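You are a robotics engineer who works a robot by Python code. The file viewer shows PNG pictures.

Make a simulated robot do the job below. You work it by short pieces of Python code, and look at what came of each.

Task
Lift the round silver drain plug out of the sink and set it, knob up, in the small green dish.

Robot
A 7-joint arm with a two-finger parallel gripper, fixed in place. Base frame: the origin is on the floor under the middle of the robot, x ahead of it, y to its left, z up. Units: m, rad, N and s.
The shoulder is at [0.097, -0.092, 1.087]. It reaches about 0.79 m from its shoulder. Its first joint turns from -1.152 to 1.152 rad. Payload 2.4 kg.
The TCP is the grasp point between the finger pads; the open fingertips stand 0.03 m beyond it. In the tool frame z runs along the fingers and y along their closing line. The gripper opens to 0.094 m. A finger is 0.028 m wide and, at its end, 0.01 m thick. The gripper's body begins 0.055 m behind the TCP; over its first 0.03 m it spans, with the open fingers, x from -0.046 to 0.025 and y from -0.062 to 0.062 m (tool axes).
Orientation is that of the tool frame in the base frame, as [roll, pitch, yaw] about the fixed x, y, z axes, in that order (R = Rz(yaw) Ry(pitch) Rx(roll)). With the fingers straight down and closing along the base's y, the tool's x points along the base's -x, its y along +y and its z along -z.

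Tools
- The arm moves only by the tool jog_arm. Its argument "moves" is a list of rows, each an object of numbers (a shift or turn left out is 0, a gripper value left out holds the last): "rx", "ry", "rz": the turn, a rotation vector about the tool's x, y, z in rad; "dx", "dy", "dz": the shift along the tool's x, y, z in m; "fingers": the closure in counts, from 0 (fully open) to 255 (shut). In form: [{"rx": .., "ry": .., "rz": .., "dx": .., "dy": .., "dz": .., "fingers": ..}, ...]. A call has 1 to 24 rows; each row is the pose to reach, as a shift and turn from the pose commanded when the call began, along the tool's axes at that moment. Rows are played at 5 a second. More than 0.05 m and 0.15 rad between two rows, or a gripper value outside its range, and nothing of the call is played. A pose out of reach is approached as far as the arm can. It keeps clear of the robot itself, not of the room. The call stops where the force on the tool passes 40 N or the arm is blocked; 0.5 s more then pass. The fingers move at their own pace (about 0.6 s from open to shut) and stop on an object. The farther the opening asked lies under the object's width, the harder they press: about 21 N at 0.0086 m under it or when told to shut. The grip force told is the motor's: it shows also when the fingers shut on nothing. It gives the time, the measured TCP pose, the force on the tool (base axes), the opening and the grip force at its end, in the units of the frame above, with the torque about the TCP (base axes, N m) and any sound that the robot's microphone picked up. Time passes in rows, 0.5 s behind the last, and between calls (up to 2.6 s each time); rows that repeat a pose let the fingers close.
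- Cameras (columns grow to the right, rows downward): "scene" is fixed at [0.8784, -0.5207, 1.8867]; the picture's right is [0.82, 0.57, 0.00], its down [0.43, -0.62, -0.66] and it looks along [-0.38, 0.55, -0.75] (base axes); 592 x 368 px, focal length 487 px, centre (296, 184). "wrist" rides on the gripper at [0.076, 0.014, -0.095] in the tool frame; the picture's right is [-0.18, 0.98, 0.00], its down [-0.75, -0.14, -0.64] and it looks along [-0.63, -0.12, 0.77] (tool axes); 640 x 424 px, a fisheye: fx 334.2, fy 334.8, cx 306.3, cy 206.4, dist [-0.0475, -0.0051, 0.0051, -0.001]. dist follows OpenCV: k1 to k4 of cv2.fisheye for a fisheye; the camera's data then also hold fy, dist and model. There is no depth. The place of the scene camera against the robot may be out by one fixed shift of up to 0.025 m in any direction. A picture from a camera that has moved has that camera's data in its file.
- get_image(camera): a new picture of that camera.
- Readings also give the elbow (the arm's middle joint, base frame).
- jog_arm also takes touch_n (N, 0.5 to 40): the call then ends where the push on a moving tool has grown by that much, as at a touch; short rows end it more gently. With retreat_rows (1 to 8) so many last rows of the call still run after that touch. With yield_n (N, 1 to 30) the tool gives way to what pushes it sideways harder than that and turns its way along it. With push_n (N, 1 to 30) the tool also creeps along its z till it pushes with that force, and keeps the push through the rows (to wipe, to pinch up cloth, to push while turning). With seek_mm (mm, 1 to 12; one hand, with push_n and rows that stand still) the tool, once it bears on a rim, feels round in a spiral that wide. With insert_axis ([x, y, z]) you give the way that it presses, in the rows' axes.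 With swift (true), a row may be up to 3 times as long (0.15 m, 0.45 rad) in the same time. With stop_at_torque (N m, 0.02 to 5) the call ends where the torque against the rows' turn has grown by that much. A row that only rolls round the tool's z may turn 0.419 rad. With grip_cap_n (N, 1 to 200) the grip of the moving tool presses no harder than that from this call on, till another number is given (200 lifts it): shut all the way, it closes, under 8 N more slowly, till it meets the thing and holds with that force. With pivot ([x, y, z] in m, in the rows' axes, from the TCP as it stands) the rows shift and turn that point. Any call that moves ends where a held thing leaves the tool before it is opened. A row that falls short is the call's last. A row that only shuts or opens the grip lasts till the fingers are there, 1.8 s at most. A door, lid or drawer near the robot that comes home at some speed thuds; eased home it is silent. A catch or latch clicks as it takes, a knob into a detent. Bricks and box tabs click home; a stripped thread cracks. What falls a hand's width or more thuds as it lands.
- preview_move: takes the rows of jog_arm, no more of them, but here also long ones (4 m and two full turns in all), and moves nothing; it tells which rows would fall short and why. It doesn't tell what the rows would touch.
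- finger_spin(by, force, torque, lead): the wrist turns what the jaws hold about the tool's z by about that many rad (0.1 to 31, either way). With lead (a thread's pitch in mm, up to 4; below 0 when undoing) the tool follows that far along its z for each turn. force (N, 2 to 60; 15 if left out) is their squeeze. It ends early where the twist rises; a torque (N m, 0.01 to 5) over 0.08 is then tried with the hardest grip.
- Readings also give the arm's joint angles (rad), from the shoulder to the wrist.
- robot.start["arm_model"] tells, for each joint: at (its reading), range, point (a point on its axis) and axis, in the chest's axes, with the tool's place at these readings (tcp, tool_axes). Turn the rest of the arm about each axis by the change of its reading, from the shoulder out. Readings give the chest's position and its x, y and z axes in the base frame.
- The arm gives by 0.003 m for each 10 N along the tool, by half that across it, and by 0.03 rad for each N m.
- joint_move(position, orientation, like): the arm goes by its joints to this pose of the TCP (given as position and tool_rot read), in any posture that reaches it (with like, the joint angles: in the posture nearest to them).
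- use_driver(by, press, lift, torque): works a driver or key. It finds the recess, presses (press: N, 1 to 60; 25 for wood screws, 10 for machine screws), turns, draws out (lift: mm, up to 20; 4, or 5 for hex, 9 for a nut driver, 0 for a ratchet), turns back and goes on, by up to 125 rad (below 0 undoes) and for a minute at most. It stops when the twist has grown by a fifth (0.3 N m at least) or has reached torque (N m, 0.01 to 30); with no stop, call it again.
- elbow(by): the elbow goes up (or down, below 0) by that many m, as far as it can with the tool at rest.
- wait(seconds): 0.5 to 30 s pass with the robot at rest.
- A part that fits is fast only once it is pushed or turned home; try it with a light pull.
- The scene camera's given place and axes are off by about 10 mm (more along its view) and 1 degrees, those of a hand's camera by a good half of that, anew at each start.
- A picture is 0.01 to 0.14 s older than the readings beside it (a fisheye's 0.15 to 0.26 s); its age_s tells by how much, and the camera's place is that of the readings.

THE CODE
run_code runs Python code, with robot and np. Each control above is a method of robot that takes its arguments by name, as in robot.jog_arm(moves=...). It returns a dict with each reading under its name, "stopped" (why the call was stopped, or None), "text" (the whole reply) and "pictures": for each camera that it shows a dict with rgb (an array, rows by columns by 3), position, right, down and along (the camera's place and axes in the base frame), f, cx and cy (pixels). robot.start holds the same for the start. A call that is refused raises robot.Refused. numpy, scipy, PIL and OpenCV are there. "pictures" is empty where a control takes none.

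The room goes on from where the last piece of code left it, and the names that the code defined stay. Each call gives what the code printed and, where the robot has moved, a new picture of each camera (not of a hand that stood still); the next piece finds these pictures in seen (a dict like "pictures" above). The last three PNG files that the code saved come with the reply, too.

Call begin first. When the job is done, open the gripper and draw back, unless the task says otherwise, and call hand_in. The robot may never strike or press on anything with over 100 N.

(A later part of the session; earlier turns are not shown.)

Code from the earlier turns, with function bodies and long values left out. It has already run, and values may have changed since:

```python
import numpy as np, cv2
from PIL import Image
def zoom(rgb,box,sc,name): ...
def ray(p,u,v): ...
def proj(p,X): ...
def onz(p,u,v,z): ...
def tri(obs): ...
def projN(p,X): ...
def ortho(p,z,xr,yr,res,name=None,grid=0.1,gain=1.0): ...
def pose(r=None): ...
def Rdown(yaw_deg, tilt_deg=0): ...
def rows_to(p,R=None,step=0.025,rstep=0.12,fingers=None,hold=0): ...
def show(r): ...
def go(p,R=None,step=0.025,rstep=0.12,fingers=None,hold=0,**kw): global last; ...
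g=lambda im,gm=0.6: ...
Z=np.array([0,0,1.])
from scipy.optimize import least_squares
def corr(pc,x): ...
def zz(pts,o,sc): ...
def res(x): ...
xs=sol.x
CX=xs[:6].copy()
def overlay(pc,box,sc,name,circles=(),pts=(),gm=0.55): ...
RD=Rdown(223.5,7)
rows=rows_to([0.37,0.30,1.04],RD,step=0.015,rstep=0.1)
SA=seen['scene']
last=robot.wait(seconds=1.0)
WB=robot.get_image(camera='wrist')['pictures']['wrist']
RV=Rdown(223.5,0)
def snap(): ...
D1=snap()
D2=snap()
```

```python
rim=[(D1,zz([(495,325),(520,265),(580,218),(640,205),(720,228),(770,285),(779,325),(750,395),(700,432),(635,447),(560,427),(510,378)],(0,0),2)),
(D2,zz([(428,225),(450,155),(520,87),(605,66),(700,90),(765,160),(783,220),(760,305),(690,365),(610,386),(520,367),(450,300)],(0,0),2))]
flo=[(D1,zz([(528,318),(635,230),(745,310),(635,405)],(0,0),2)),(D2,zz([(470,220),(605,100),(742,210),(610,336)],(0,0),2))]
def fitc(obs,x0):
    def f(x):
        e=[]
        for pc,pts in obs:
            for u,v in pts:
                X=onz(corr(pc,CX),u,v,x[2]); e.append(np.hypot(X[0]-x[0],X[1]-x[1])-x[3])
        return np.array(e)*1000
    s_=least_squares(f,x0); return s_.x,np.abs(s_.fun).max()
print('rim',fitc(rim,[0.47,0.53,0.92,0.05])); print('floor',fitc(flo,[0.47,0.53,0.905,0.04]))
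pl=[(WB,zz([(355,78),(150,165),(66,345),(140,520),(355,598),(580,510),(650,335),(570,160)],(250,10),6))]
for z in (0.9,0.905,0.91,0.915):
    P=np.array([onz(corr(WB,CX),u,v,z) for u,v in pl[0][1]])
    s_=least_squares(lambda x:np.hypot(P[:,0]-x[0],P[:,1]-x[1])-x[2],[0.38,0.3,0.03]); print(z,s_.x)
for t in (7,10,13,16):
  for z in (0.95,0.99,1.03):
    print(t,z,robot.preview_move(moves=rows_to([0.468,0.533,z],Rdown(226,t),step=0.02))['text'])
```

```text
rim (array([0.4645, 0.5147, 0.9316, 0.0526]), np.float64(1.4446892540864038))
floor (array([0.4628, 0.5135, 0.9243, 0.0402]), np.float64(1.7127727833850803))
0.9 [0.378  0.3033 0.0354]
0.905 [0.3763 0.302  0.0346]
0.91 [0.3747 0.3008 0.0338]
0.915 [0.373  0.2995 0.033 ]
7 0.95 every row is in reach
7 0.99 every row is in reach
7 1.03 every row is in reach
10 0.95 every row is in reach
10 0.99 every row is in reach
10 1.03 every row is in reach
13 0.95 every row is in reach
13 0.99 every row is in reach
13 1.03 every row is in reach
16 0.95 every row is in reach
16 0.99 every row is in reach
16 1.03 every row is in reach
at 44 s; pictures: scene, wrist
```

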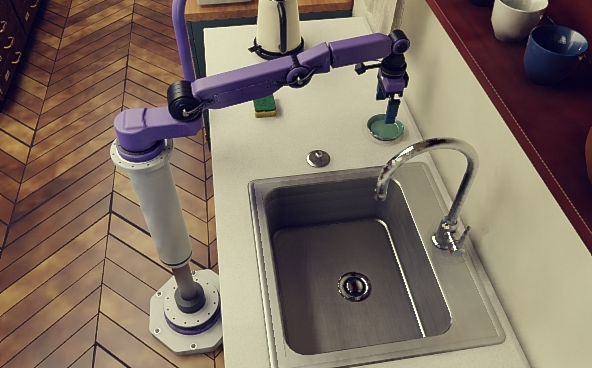

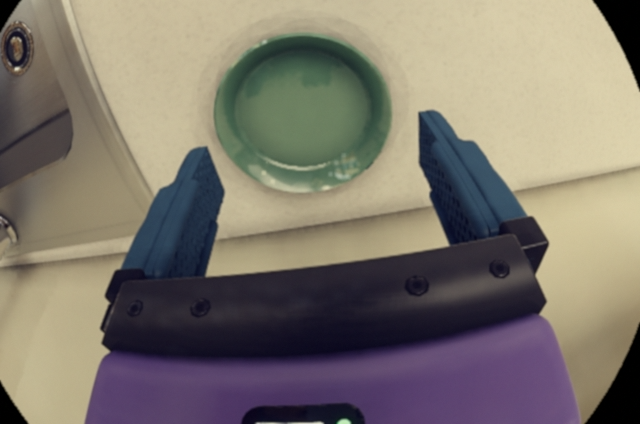

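```python
r=go([0.41,0.47,1.02],Rdown(223.5,7),step=0.015,hold=2)
r=go([0.40,0.505,1.0],Rdown(170,7),step=0.015,rstep=0.1,hold=3); D3=snap()
r=go([0.445,0.45,1.0],Rdown(265,7),step=0.015,rstep=0.12,hold=3); D4=snap()
r=go([0.35,0.27,1.01],Rdown(223.5,7),step=0.02,hold=3); E1=snap()
r=go([0.335,0.262,0.965],Rdown(223.5,7),step=0.012,hold=3); E2=snap()
Image.fromarray(D3['rgb']).resize((1280,848),Image.BICUBIC).save('a.png')
Image.fromarray(D4['rgb']).resize((1280,848),Image.BICUBIC).save('b.png')
Image.fromarray(E1['rgb']).resize((1280,848),Image.BICUBIC).save('c.png')
```

```text
{'stopped': None, 'time_s': 45.8, 'position': [0.4107, 0.4695, 1.0206], 'tool_rot': [-3.139, 0.126, -2.383], 'ft_force': [0.6, 0.5, -0.4], 'ft_torque': [0.02, -0.02, 0.02], 'gripper_width': 0.094, 'grasp_force': 0.0, 'joint angles': [-0.843, -0.019, 0.737, 1.316, -0.017, 0.967, 0.112], 'elbow': [0.2303, 0.2603, 1.3198]}
['mean force: [-0.72, -0.21, 0.01]', "joints allow a turn about the tool's z of: [2.967, -3.142]"]
{'stopped': None, 'time_s': 48.5, 'position': [0.4011, 0.506, 0.9996], 'tool_rot': [-3.138, 0.122, 2.973], 'ft_force': [0.4, 0.7, 0.8], 'ft_torque': [0.02, -0.02, 0.0], 'gripper_width': 0.094, 'grasp_force': 0.0, 'joint angles': [-0.918, -0.021, 0.895, 1.093, -0.124, 1.105, 1.162], 'elbow': [0.2252, 0.3032, 1.2799]}
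['mean force: [-0.26, -0.03, -0.17]', "joints allow a turn about the tool's z of: [1.745, -4.189]"]
{'stopped': None, 'time_s': 51.9, 'position': [0.4444, 0.4512, 0.9999], 'tool_rot': [3.137, 0.126, -1.658], 'ft_force': [0.2, 0.1, -0.7], 'ft_torque': [0.01, 0.0, 0.03], 'gripper_width': 0.094, 'grasp_force': 0.1, 'joint angles': [-0.586, -0.229, 0.829, 1.222, 0.098, 0.998, -0.717], 'elbow': [0.2715, 0.2465, 1.2958]}
['mean force: [-0.25, -0.22, 0.07]', "joints allow a turn about the tool's z of: [3.84, -2.443]"]
{'stopped': None, 'time_s': 54.8, 'position': [0.3488, 0.269, 1.0103], 'tool_rot': [-3.138, 0.121, -2.391], 'ft_force': [0.3, 0.3, 0.1], 'ft_torque': [0.04, -0.02, 0.01], 'gripper_width': 0.094, 'grasp_force': 0.0, 'joint angles': [-0.531, -0.182, 0.229, 2.225, 0.002, 0.565, -0.038], 'elbow': [0.1836, 0.1295, 1.3972]}
['mean force: [0.08, -0.4, 0.01]', "joints allow a turn about the tool's z of: [3.316, -3.142]"]
{'stopped': None, 'time_s': 56.3, 'position': [0.3336, 0.2614, 0.9639], 'tool_rot': [3.136, 0.124, -2.382], 'ft_force': [0.0, -0.3, 0.0], 'ft_torque': [0.0, 0.03, 0.03], 'gripper_width': 0.094, 'grasp_force': 0.0, 'joint angles': [-0.524, -0.199, 0.328, 2.328, 0.024, 0.361, -0.058], 'elbow': [0.2061, 0.144, 1.3891]}
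['mean force: [0.43, -0.03, -0.24]', "joints allow a turn about the tool's z of: [3.316, -3.142]"]
at 56 s; pictures: scene, wrist, a.png, b.png, c.png
```

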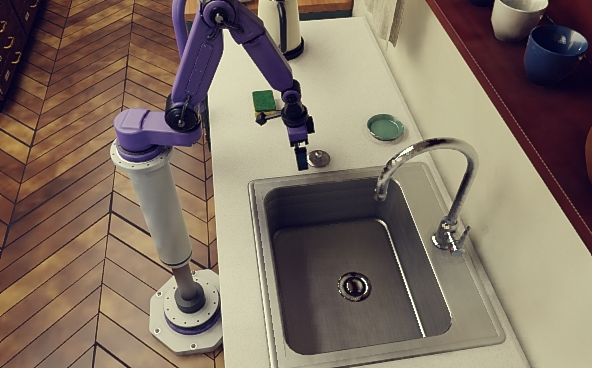

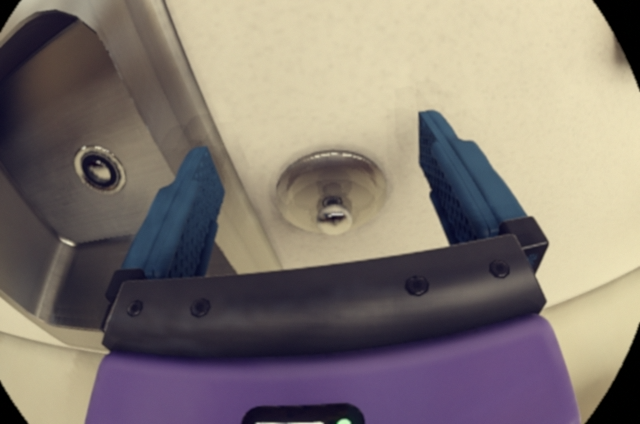

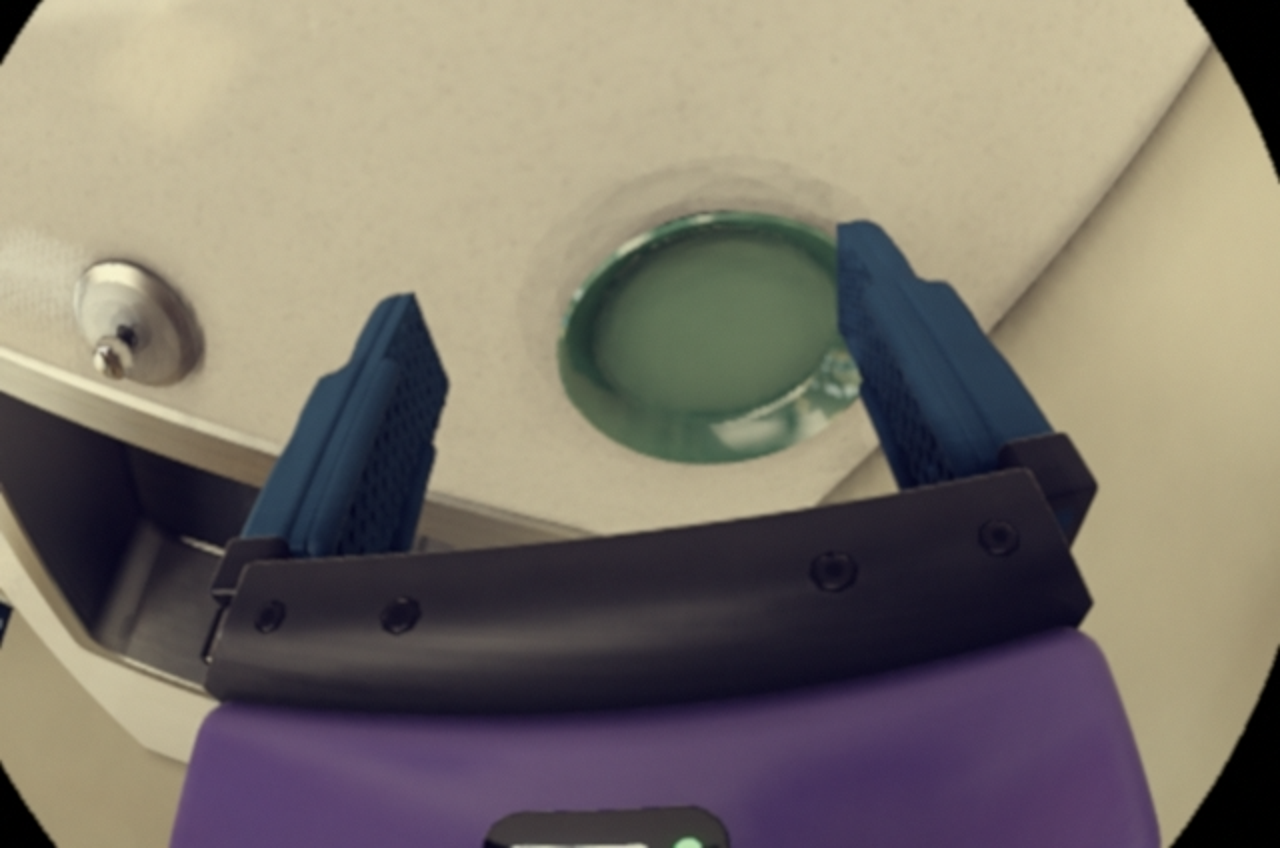

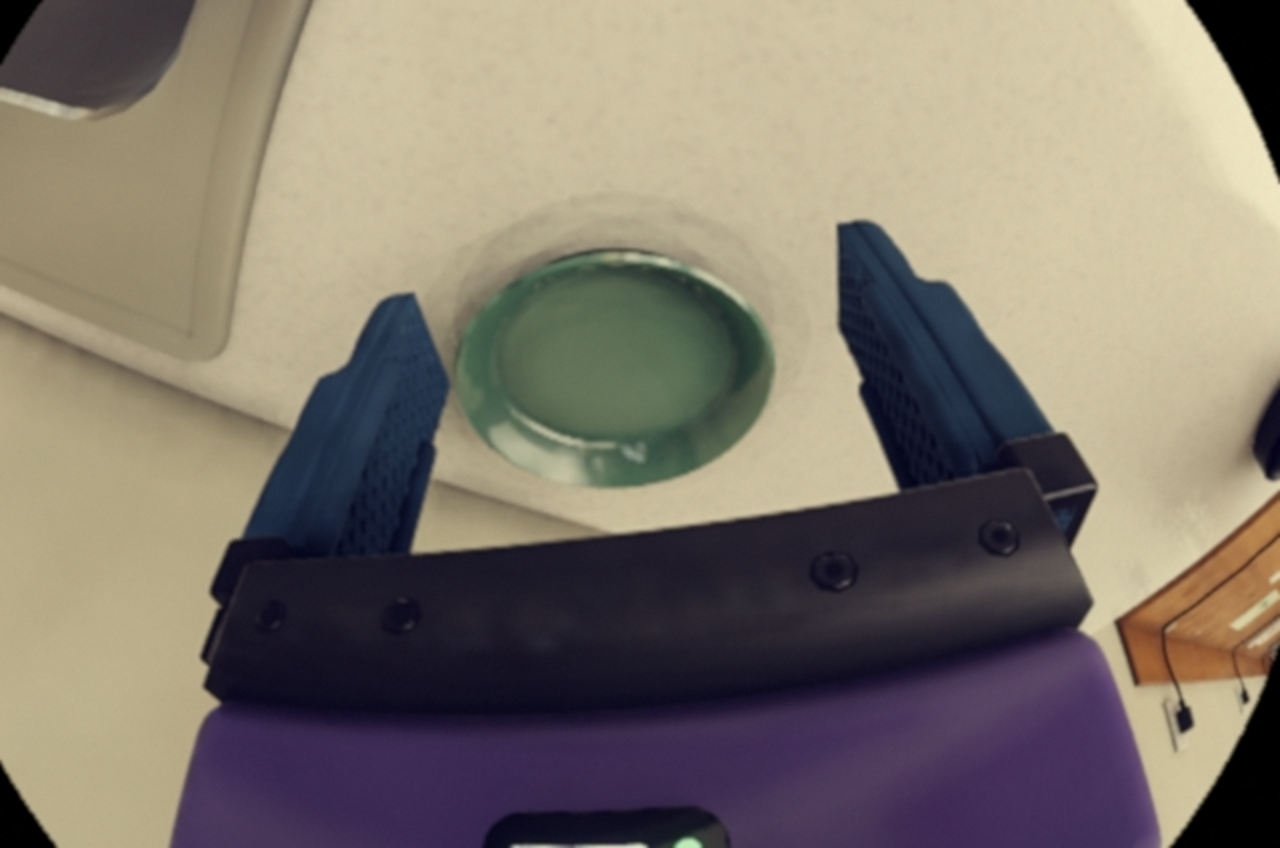

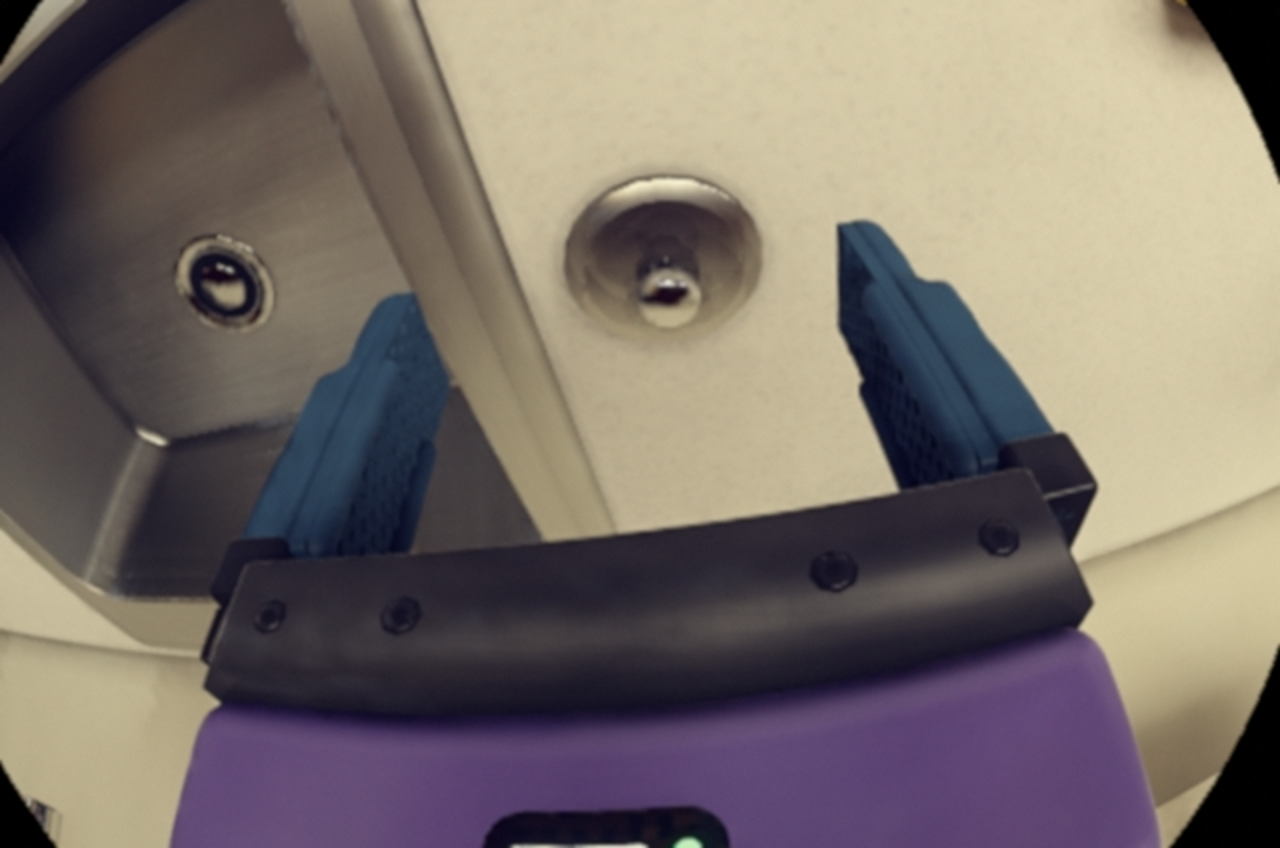

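```python
zoom(E2['rgb'],(265,135,400,250),8,'a.png')
zoom(D3['rgb'],(25,120,115,205),10,'b.png')
zoom(E1['rgb'],(275,80,390,180),8,'c.png')
```

```text
at 56 s; pictures: a.png, b.png, c.png
```

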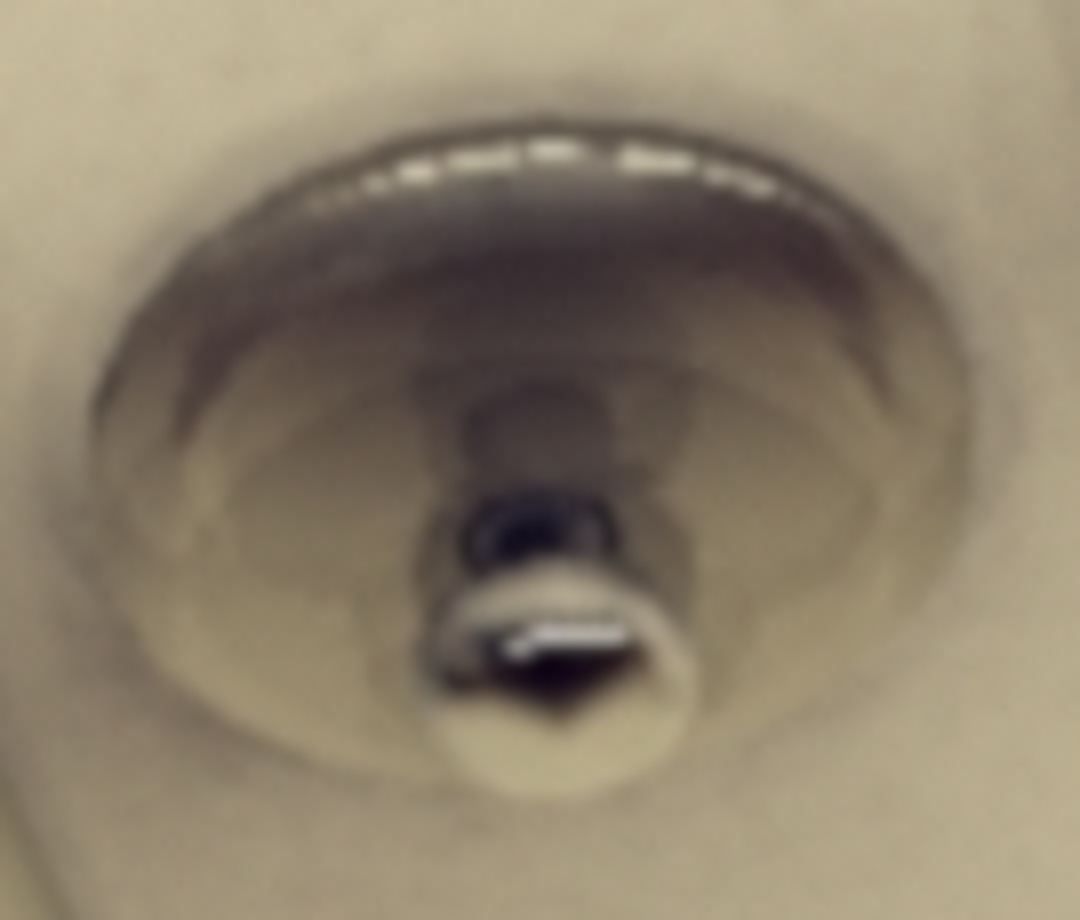

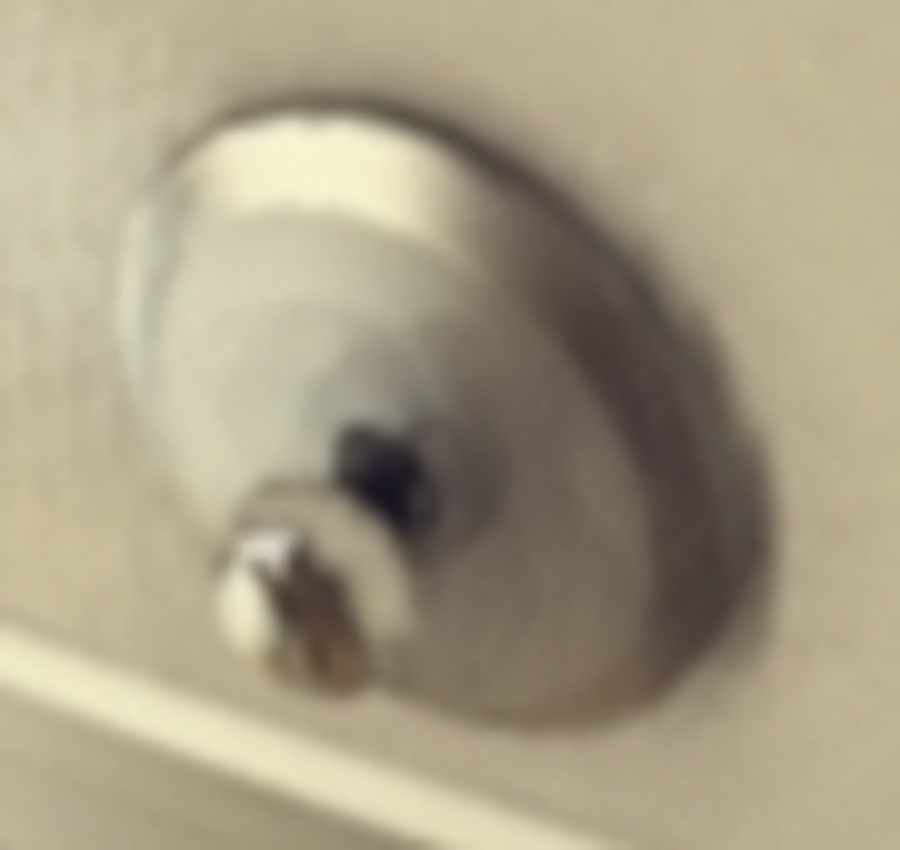

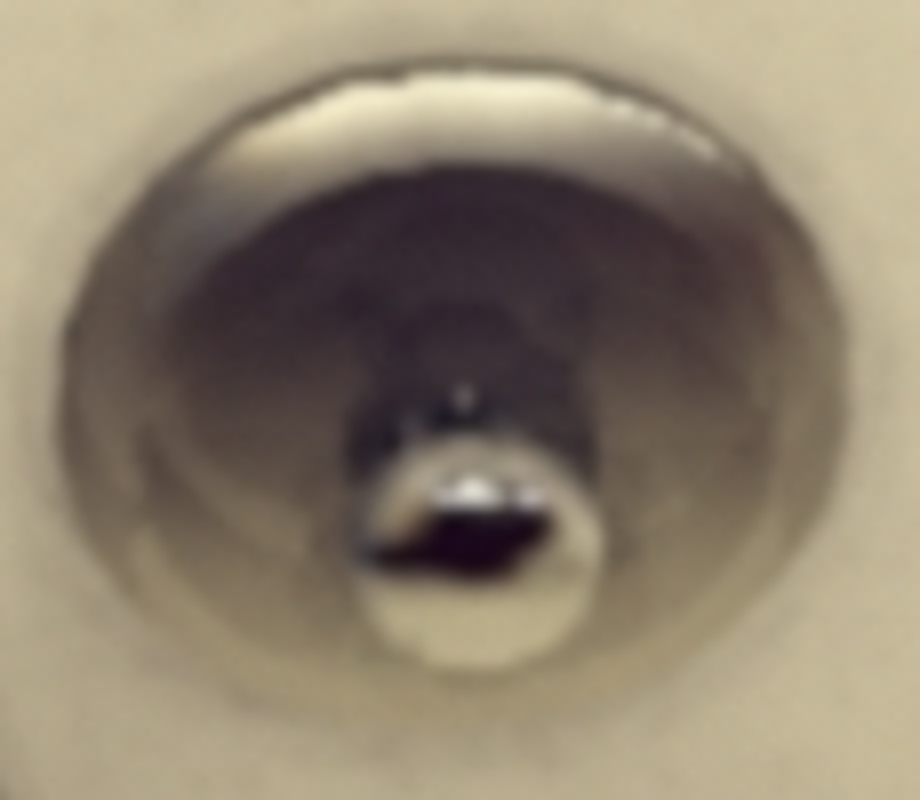

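```python
knob2=[(WB,)+zz([(366,415)],(250,10),6)[0],(E2,)+zz([(560,678)],(265,135),8)[0],(D3,)+zz([(315,588)],(25,120),10)[0],(E1,)+zz([(478,552)],(275,80),8)[0]]
disc2=pl+[(E2,zz([(550,115),(200,235),(88,440),(170,675),(850,210),(975,410),(900,620)],(265,135),8)),
(D3,zz([(320,92),(160,175),(118,300),(600,220),(775,510),(700,680),(560,735)],(25,120),10)),
(E1,zz([(470,55),(160,175),(58,410),(150,630),(740,160),(852,370),(770,600)],(275,80),8))]
rim2=rim+[(D3,zz([(558,350),(580,290),(640,235),(725,210),(800,222),(590,420),(650,455),(710,463),(780,450),(840,412)],(0,0),2)),
(D4,zz([(456,370),(480,315),(550,266),(620,251),(700,270),(755,315),(775,365),(745,430),(680,475),(610,487),(530,470),(475,425)],(0,0),2))]
def res2(x):
    e=list(res(x[:15]))
    for pc,u,v in knob2: e+=list((proj(corr(pc,x),x[15:18])-(u,v))/1.5)
    for pc,pts in disc2:
        for u,v in pts:
            X=onz(corr(pc,x),u,v,x[18]); e.append((np.hypot(X[0]-x[15],X[1]-x[16])-x[10])/0.001)
    for pc,pts in rim2:
        for u,v in pts:
            X=onz(corr(pc,x),u,v,x[21]); e.append((np.hypot(X[0]-x[19],X[1]-x[20])-x[22])/0.0015)
    return np.array(e)
sol2=least_squares(res2,np.r_[xs,0.375,0.301,0.93,0.91,0.465,0.515,0.93,0.053]); x2=sol2.x
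print(x2[:6],'\nold plug',x2[6:11],'drain',x2[11:15],'\nplug',x2[15:19],'\ndish',x2[19:]); print(np.round(sol2.fun,1))
CX=x2[:6].copy()
for pc,u,v in knob2: print(proj(corr(pc,CX),x2[15:18])-(u,v))
K2=x2[15:18]
overlay(corr(E2,CX),(265,135,400,250),8,'a.png',[((K2[0],K2[1],x2[18]),x2[10]),(K2,0.0095)],[K2-Z*h for h in (0,0.005,0.01,0.015,0.02)],gm=1)
overlay(corr(D3,CX),(25,120,115,205),10,'b.png',[((K2[0],K2[1],x2[18]),x2[10]),(K2,0.0095)],[K2-Z*h for h in (0,0.005,0.01,0.015,0.02)],gm=1)
ims=[ortho(corr(d,CX),x2[21],(0.39,0.54),(0.445,0.595),0.0003,grid=0.02) for d in (D1,D2,D3,D4)]
Image.fromarray(np.vstack([np.hstack(ims[:2]),np.hstack(ims[2:])])).save('c.png')
```

```text
[-0.0046  0.0038 -0.0003  0.0025 -0.0003  0.0001] 
old plug [ 0.6167 -0.093   0.7621  0.7431  0.0342] drain [0.6308 0.1065 0.7371 0.0451] 
plug [0.3741 0.3005 0.9285 0.9096] 
dish [0.465  0.5155 0.9285 0.0535]
[-0.9  0.8 -0.1  0.2 -0.   0.  -0.4 -0.3 -0.1  0.6 -0.9  0.3 -0.3  0.4
 -0.1  0.4  0.3  0.5  0.5 -0.4 -0.6 -0.1  0.5 -0.4 -1.4  0.3  0.2  0.4
  0.3 -0.1  0.6 -0.5 -0.5 -0.2 -0.2 -1.2 -1.   0.3 -0.  -0.3 -0.4  0.6
 -0.1  0.4 -0.5 -0.4  0.1  0.3  0.5 -0.6  0.9 -0.4 -0.8 -1.2  0.6 -0.4
 -0.   0.6  0.5  0.3 -0.4 -0.6  0.  -0.1  0.2  0.8 -0.1  0.   0.3 -0.2
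 -1.2 -0.8 -0.  -0.3  0.3 -0.1 -0.2  1.1  1.1 -0.2  0.7 -0.2 -0.5 -0.1
  0.   0.1  1.8  0.4  2.  -0.2  0.9  0.4  0.1 -0.6  0.3 -0.8 -0.7  0.3
 -0.5 -1.3 -0.6  0.   0.   0.1  0.5  0.1  0.3  0.8 -0.3 -0.9  0.8 -0.
  0.  -0.  -0.1 -0.8 -0.4 -0.3 -0.2  0.7  1.1  0.5  1.1  0.7  0.9  0.8
 -0.1  0.3  0.2 -0.  -0.2 -1.1 -0.1 -0.6 -0.3  0.5 -0.1 -0.5  0.  -1.1
  0.1  0.4  0.  -0.6]
[-0.8758  0.0456]
[-0.1884  0.3475]
[ 1.2216 -0.1936]
[0.0657 0.4148]
at 56 s; pictures: a.png, b.png, c.png
```

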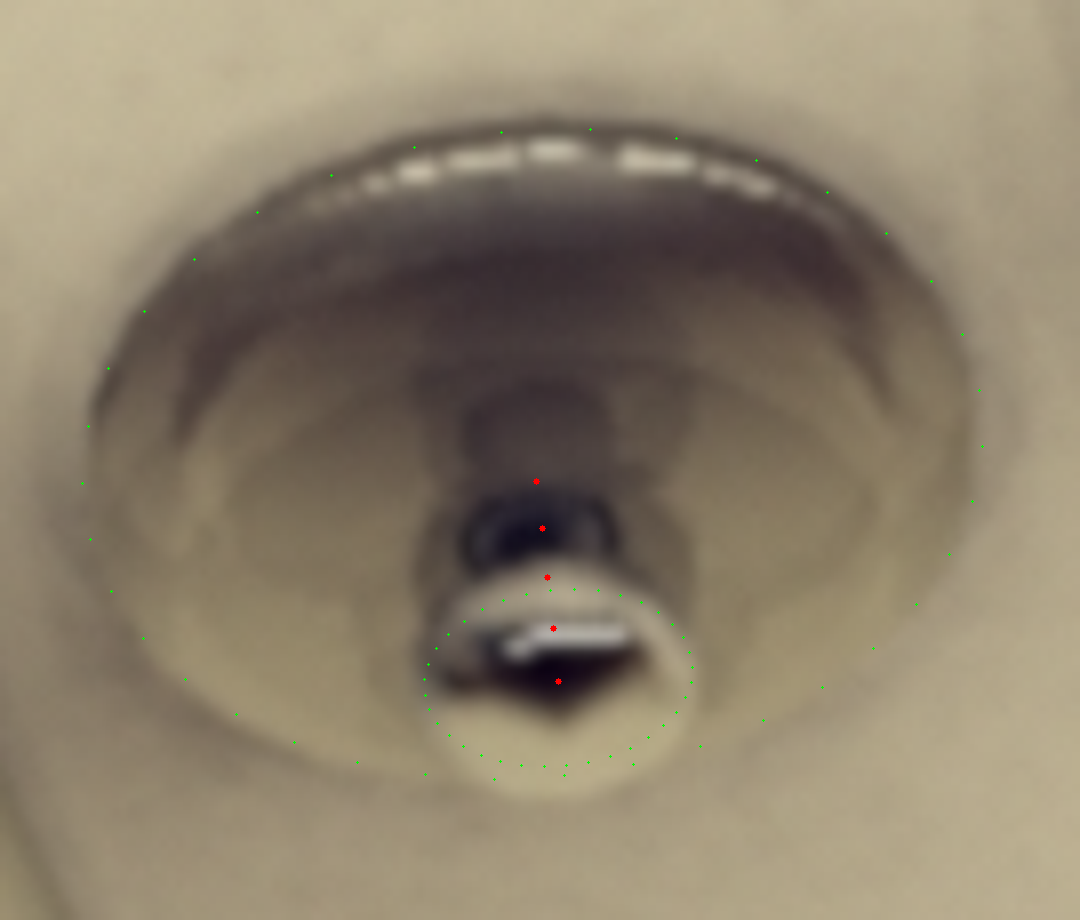

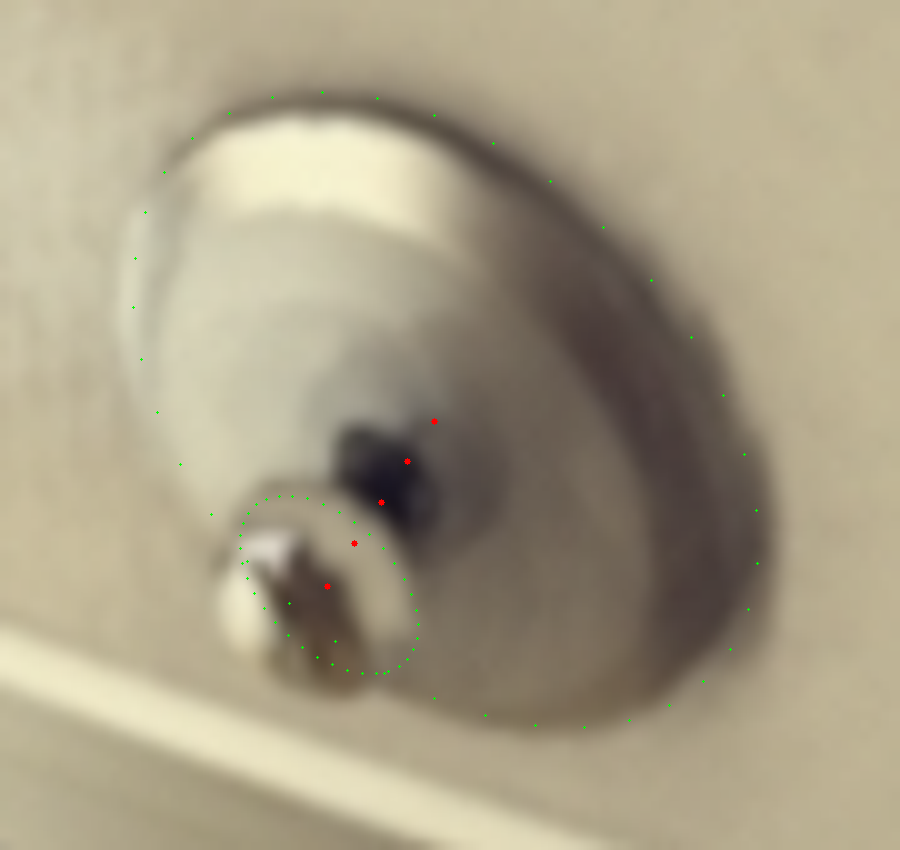

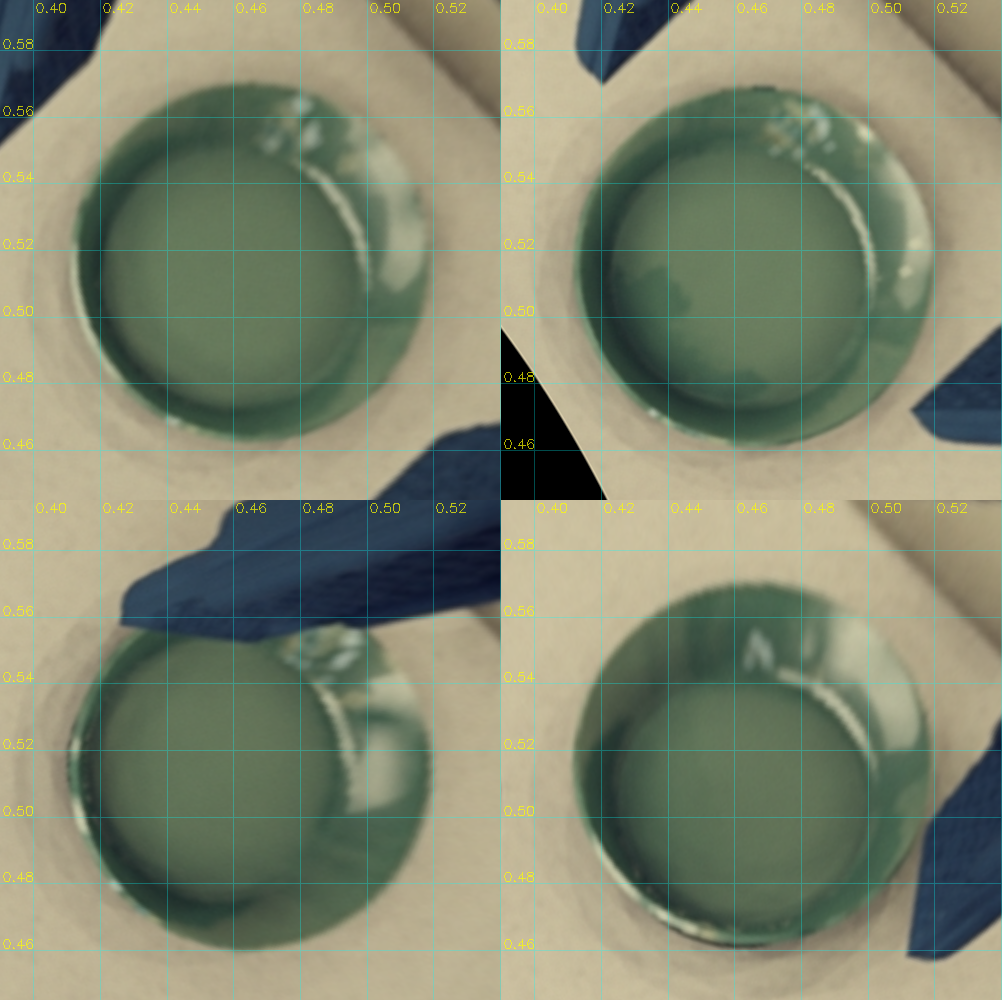

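```python
RD=Rdown(226,5)
DISH=np.array([0.465,0.5155,0.9285])
T2=K2-RD.apply([0,0,0.018]); print(T2)
p,R=pose()
r=go(p+0.025*Z,RD,step=0.012,fingers=160)
r=go(T2+0.035*Z,RD,step=0.012,hold=2)
r=go(T2+0.008*Z,RD,step=0.004,hold=2,touch_n=3)
F1=snap(); p,R=pose(); print('knob in tool',R.inv().apply(K2-p))
tips=[p+R.apply([a,b*last['gripper_width']/2,0.03]) for a in(-0.013,0.013) for b in (-1,1)]
overlay(corr(F1,CX),(230,50,400,220),6,'a.png',[((K2[0],K2[1],x2[18]),x2[10]),(K2,0.0095)],[K2]+tips,gm=0.9)
```

```text
[0.3731 0.2994 0.9464]
{'stopped': None, 'time_s': 57.5, 'position': [0.3348, 0.2632, 0.9914], 'tool_rot': [-3.139, 0.084, -2.335], 'ft_force': [0.1, 0.4, 0.3], 'ft_torque': [-0.03, 0.04, 0.0], 'gripper_width': 0.0349, 'grasp_force': 0.2, 'joint angles': [-0.522, -0.204, 0.267, 2.272, 0.01, 0.52, -0.089], 'elbow': [0.193, 0.1334, 1.3922]}
["joints allow a turn about the tool's z of: [3.316, -3.142]"]
{'stopped': None, 'time_s': 59.0, 'position': [0.3735, 0.2989, 0.9805], 'tool_rot': [-3.138, 0.09, -2.334], 'ft_force': [-0.1, -0.5, -0.6], 'ft_torque': [-0.01, -0.03, 0.0], 'gripper_width': 0.0349, 'grasp_force': 0.1, 'joint angles': [-0.536, -0.19, 0.422, 2.066, 0.007, 0.562, -0.086], 'elbow': [0.2224, 0.1628, 1.375]}
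['mean force: [0.04, 0.02, 0.11]', "joints allow a turn about the tool's z of: [3.316, -3.142]"]
{'stopped': None, 'time_s': 61.0, 'position': [0.3726, 0.2979, 0.9535], 'tool_rot': [-3.139, 0.091, -2.344], 'ft_force': [0.3, 0.0, 0.2], 'ft_torque': [0.01, 0.03, 0.01], 'gripper_width': 0.0349, 'grasp_force': 0.2, 'joint angles': [-0.536, -0.192, 0.494, 2.086, 0.007, 0.473, -0.075], 'elbow': [0.2336, 0.1768, 1.364]}
['mean force: [0.09, 0.37, -0.15]', "joints allow a turn about the tool's z of: [3.316, -3.142]"]
knob in tool [-0.0007  0.0008  0.0251]
at 61 s; pictures: scene, wrist, a.png
```

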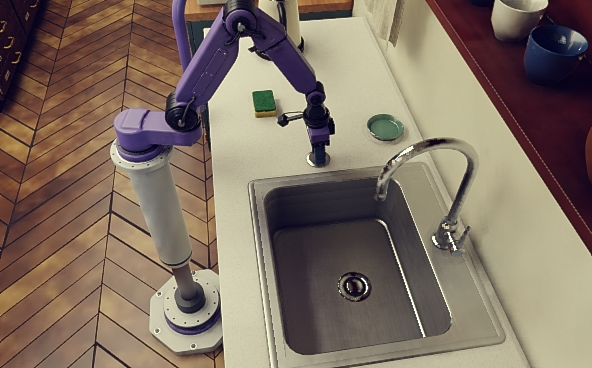

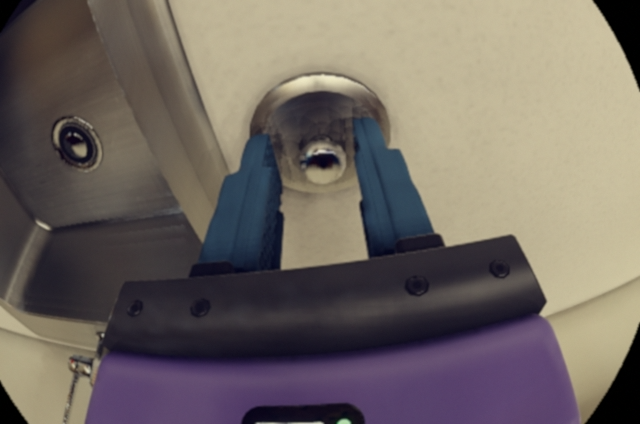

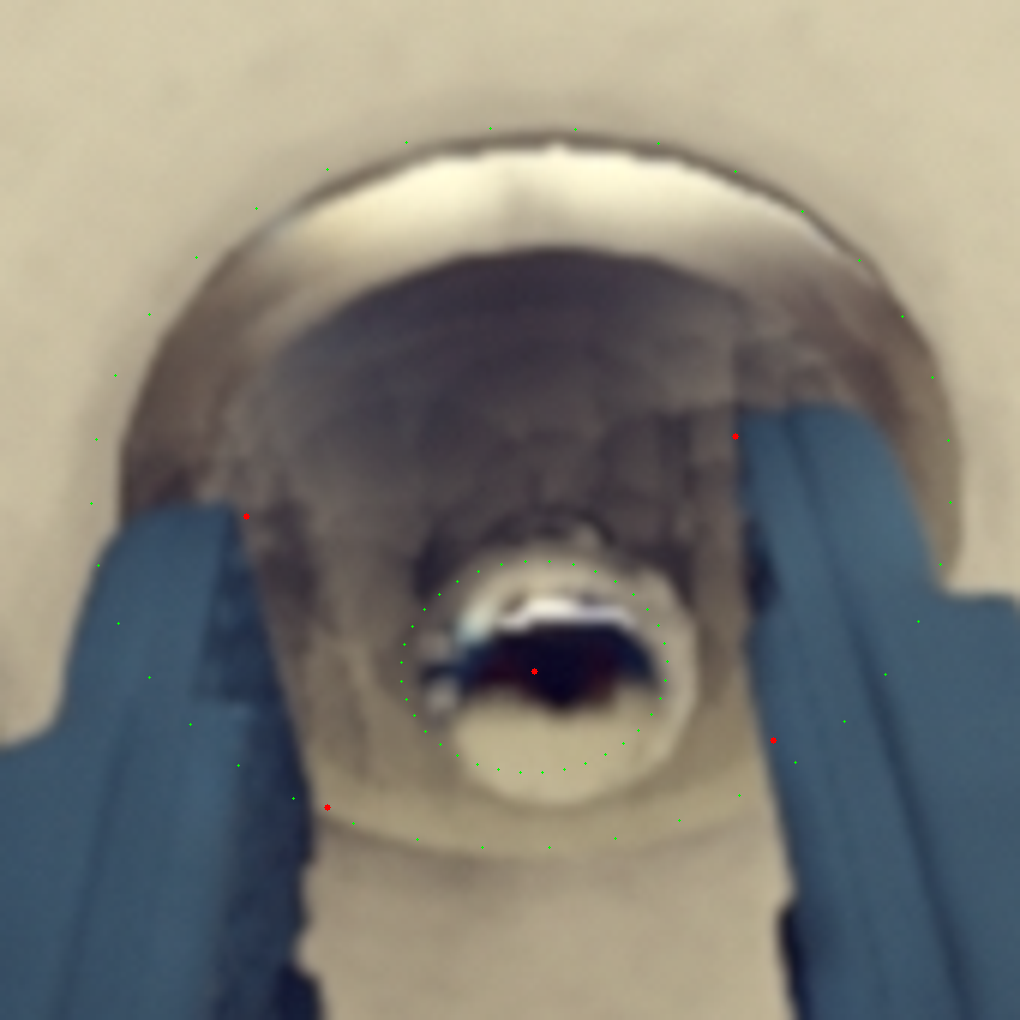

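```python
last=robot.jog_arm(moves=[dict(dy=0.0025,dx=-0.0007,fingers=160)]*2+[dict(dy=0.0025,dx=-0.0007,fingers=180)]*4); show(last)
p,R=pose()
r=go(p-0.013*Z,R,step=0.0007,hold=2,touch_n=2.5)
F2=snap(); zoom(F2['rgb'],(230,50,400,230),5,'a.png')
```

```text
{'stopped': None, 'time_s': 62.6, 'position': [0.3722, 0.3009, 0.9536], 'tool_rot': [3.138, 0.086, -2.345], 'ft_force': [-0.7, 0.5, 0.5], 'ft_torque': [0.0, 0.02, -0.05], 'gripper_width': 0.028, 'grasp_force': 0.1, 'joint angles': [-0.538, -0.195, 0.499, 2.075, 0.019, 0.483, -0.082], 'elbow': [0.2358, 0.179, 1.3658]}
['mean force: [-0.19, -0.09, -0.14]', "joints allow a turn about the tool's z of: [3.316, -3.142]"]
{'stopped': "stopped in row 11: the force on the tool changed by as much as was asked; the commanded pose now lies on the row's line, as far along as the tool got", 'time_s': 65.3, 'position': [0.371, 0.3006, 0.9468], 'tool_rot': [3.138, 0.086, -2.345], 'ft_force': [-0.7, -0.2, 0.1], 'ft_torque': [0.02, 0.01, 0.0], 'gripper_width': 0.028, 'grasp_force': 0.0, 'joint angles': [-0.538, -0.195, 0.513, 2.079, 0.019, 0.466, -0.082], 'elbow': [0.2385, 0.1807, 1.3609]}
["joints allow a turn about the tool's z of: [3.316, -3.142]", "stopped in row 11: the force on the tool changed by as much as was asked; the commanded pose now lies on the row's line, as far along as the tool got"]
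at 65 s; pictures: scene, wrist, a.png
```

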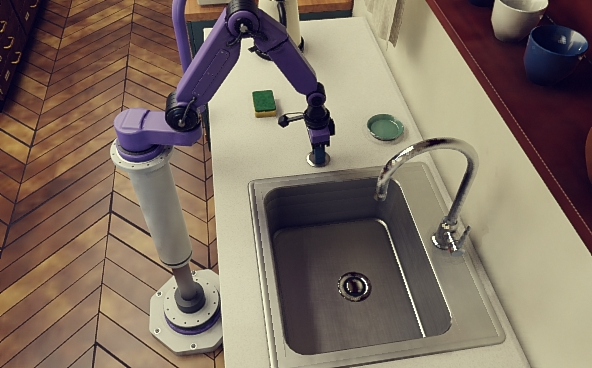

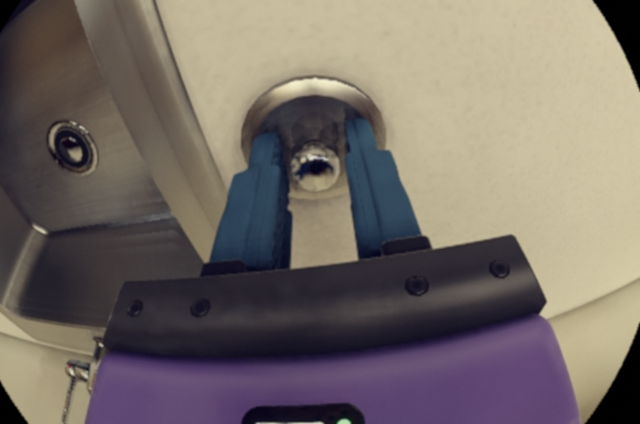

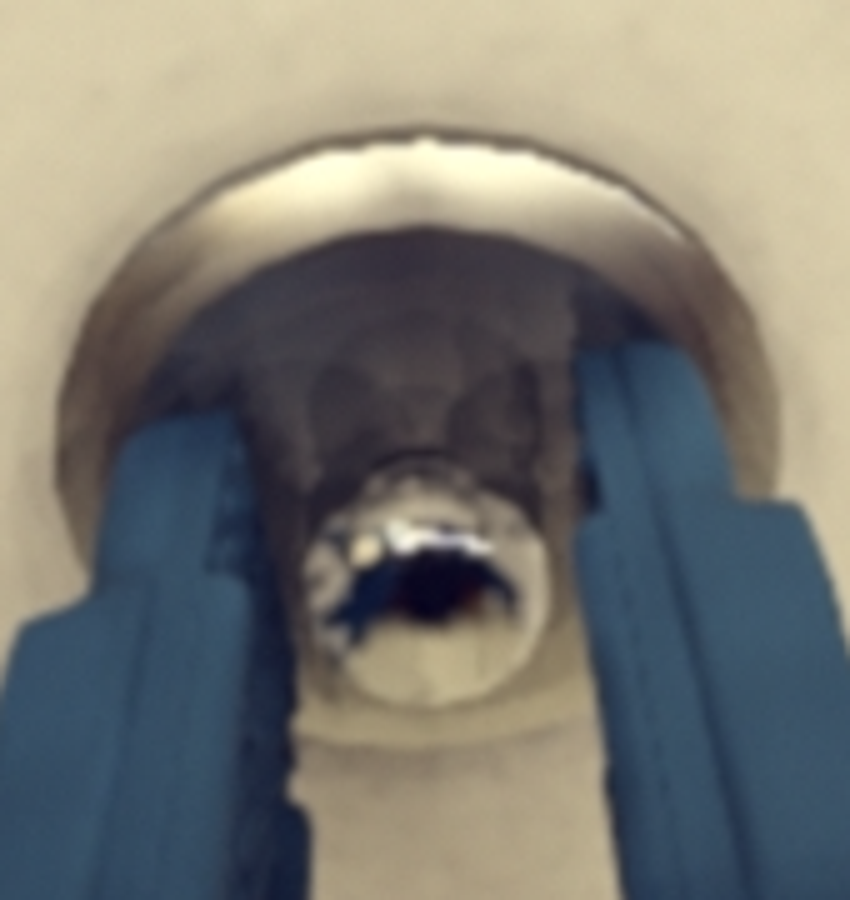

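```python
last=robot.jog_arm(moves=[dict(dz=0.0005*i,dx=-0.0001*i) for i in range(1,11)]+[dict(dz=0.005,dx=-0.001)]*2,touch_n=4); show(last)
last=robot.wait(seconds=1.0); show(last)
F3=snap(); zoom(F3['rgb'],(230,50,400,230),5,'a.png')
```

```text
{'stopped': "stopped in row 4: the force on the tool changed by as much as was asked; the commanded pose now lies on the row's line, as far along as the tool got", 'time_s': 66.7, 'position': [0.3711, 0.3006, 0.9468], 'tool_rot': [3.137, 0.085, -2.344], 'ft_force': [-0.8, 0.7, 0.2], 'ft_torque': [-0.01, 0.03, 0.0], 'gripper_width': 0.0281, 'grasp_force': 0.1, 'joint angles': [-0.536, -0.195, 0.513, 2.079, 0.019, 0.466, -0.082], 'elbow': [0.2398, 0.1785, 1.363]}
["joints allow a turn about the tool's z of: [3.316, -3.142]", "stopped in row 4: the force on the tool changed by as much as was asked; the commanded pose now lies on the row's line, as far along as the tool got"]
{'stopped': None, 'time_s': 67.7, 'position': [0.3711, 0.3006, 0.9468], 'tool_rot': [3.139, 0.084, -2.347], 'ft_force': [-0.3, 0.5, 0.7], 'ft_torque': [0.01, 0.01, -0.03], 'gripper_width': 0.0281, 'grasp_force': 0.0, 'joint angles': [-0.536, -0.195, 0.513, 2.079, 0.019, 0.466, -0.082], 'elbow': [0.2375, 0.1807, 1.3607]}
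['mean force: [0.2, 0.31, 0.43]']
at 68 s; pictures: scene, wrist, a.png
```

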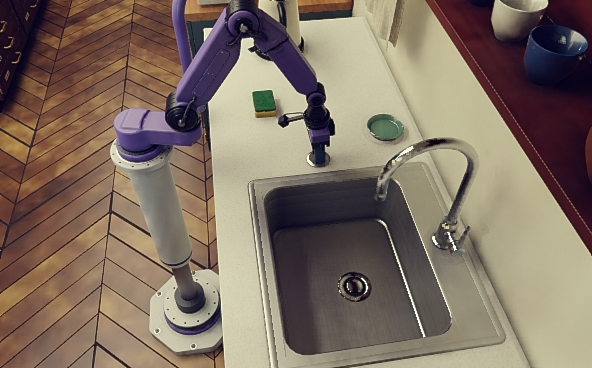

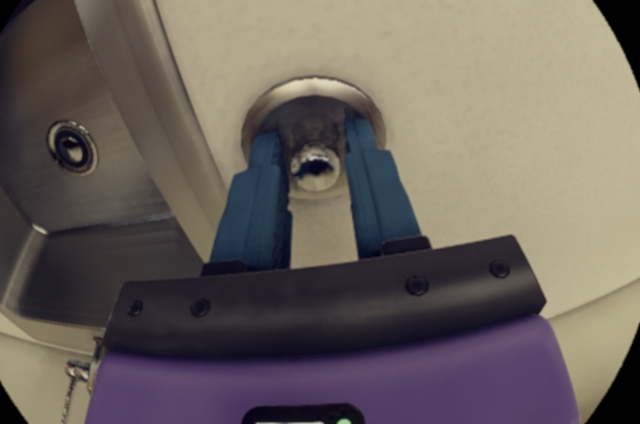

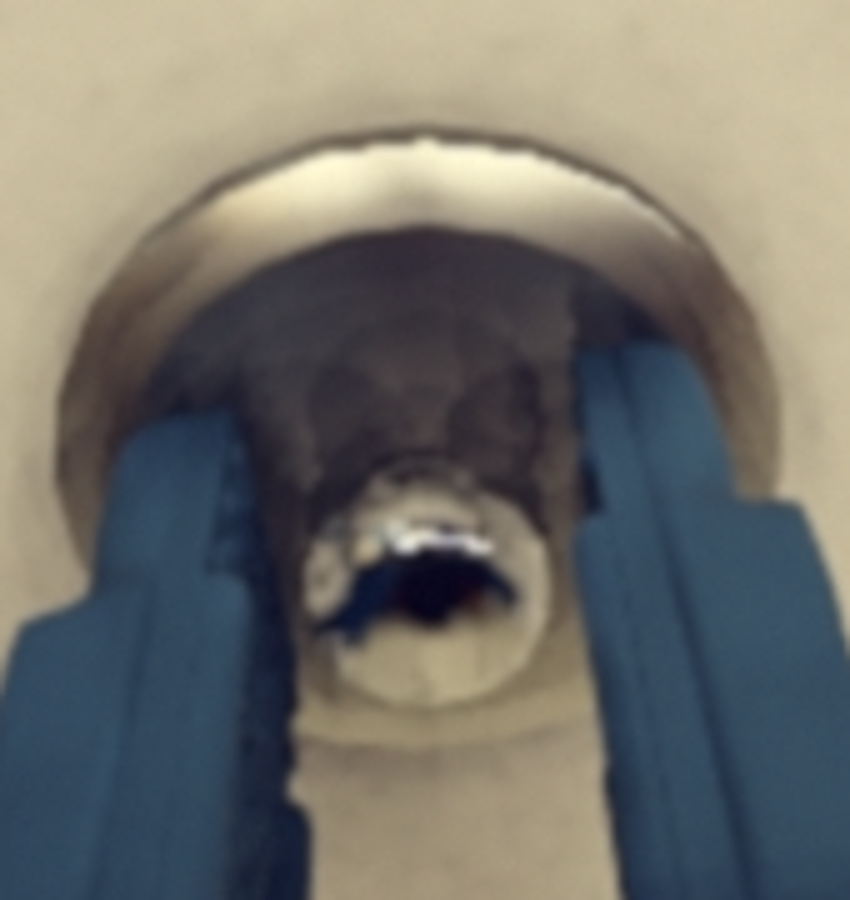

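```python
last=robot.jog_arm(moves=[dict(dz=-0.0003,fingers=f) for f in (190,200,210,220,235,255,255,255,255)]); show(last)
G0=snap(); pG2,RG2=pose()
r=go(pG2+0.012*Z,RG2,step=0.002,hold=2); G1=snap()
last=robot.wait(seconds=3.0); show(last); G2=snap()
def strip(ims,name,box=(225,55,405,225),sc=2.5):
    x0,y0,x1,y1=box
    a=np.hstack([i['rgb'][y0:y1,x0:x1] for i in ims])
    Image.fromarray(a).resize((int(a.shape[1]*sc),int(a.shape[0]*sc)),Image.BICUBIC).save(name)
strip([G0,G1,G2],'a.png')
def edge(pc):
    col=pc['rgb'][55:100,308:322].astype(float).mean((1,2)); d=np.diff(col); return 55+int(np.argmax(d)), 55+int(np.argmin(col[:30]))
print([edge(i) for i in (G0,G1,G2)])
```

```text
{'stopped': None, 'time_s': 69.7, 'position': [0.3711, 0.3005, 0.9468], 'tool_rot': [3.139, 0.084, -2.347], 'ft_force': [0.6, -0.8, 0.5], 'ft_torque': [0.0, 0.01, -0.06], 'gripper_width': 0.019, 'grasp_force': 20.8, 'joint angles': [-0.536, -0.195, 0.513, 2.079, 0.021, 0.466, -0.082], 'elbow': [0.2375, 0.1807, 1.3607]}
['mean force: [0.04, -0.08, 0.08]', "joints allow a turn about the tool's z of: [3.316, -3.142]"]
{'stopped': None, 'time_s': 71.5, 'position': [0.3716, 0.3004, 0.9615], 'tool_rot': [3.139, 0.084, -2.347], 'ft_force': [-0.2, 0.4, -0.2], 'ft_torque': [-0.03, -0.01, 0.0], 'gripper_width': 0.019, 'grasp_force': 21.1, 'joint angles': [-0.536, -0.195, 0.476, 2.075, 0.019, 0.506, -0.08], 'elbow': [0.2332, 0.1742, 1.3681]}
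['mean force: [0.43, -0.29, -0.04]', "joints allow a turn about the tool's z of: [3.316, -3.142]"]
{'stopped': None, 'time_s': 74.5, 'position': [0.3715, 0.3004, 0.9614], 'tool_rot': [3.139, 0.084, -2.347], 'ft_force': [-0.3, -0.1, -0.4], 'ft_torque': [-0.01, -0.01, 0.02], 'gripper_width': 0.019, 'grasp_force': 21.3, 'joint angles': [-0.536, -0.195, 0.478, 2.075, 0.019, 0.504, -0.08], 'elbow': [0.2329, 0.1722, 1.3667]}
['mean force: [0.11, -0.08, -0.43]']
[(78, 76), (78, 76), (78, 76)]
at 75 s; pictures: scene, wrist, a.png
```

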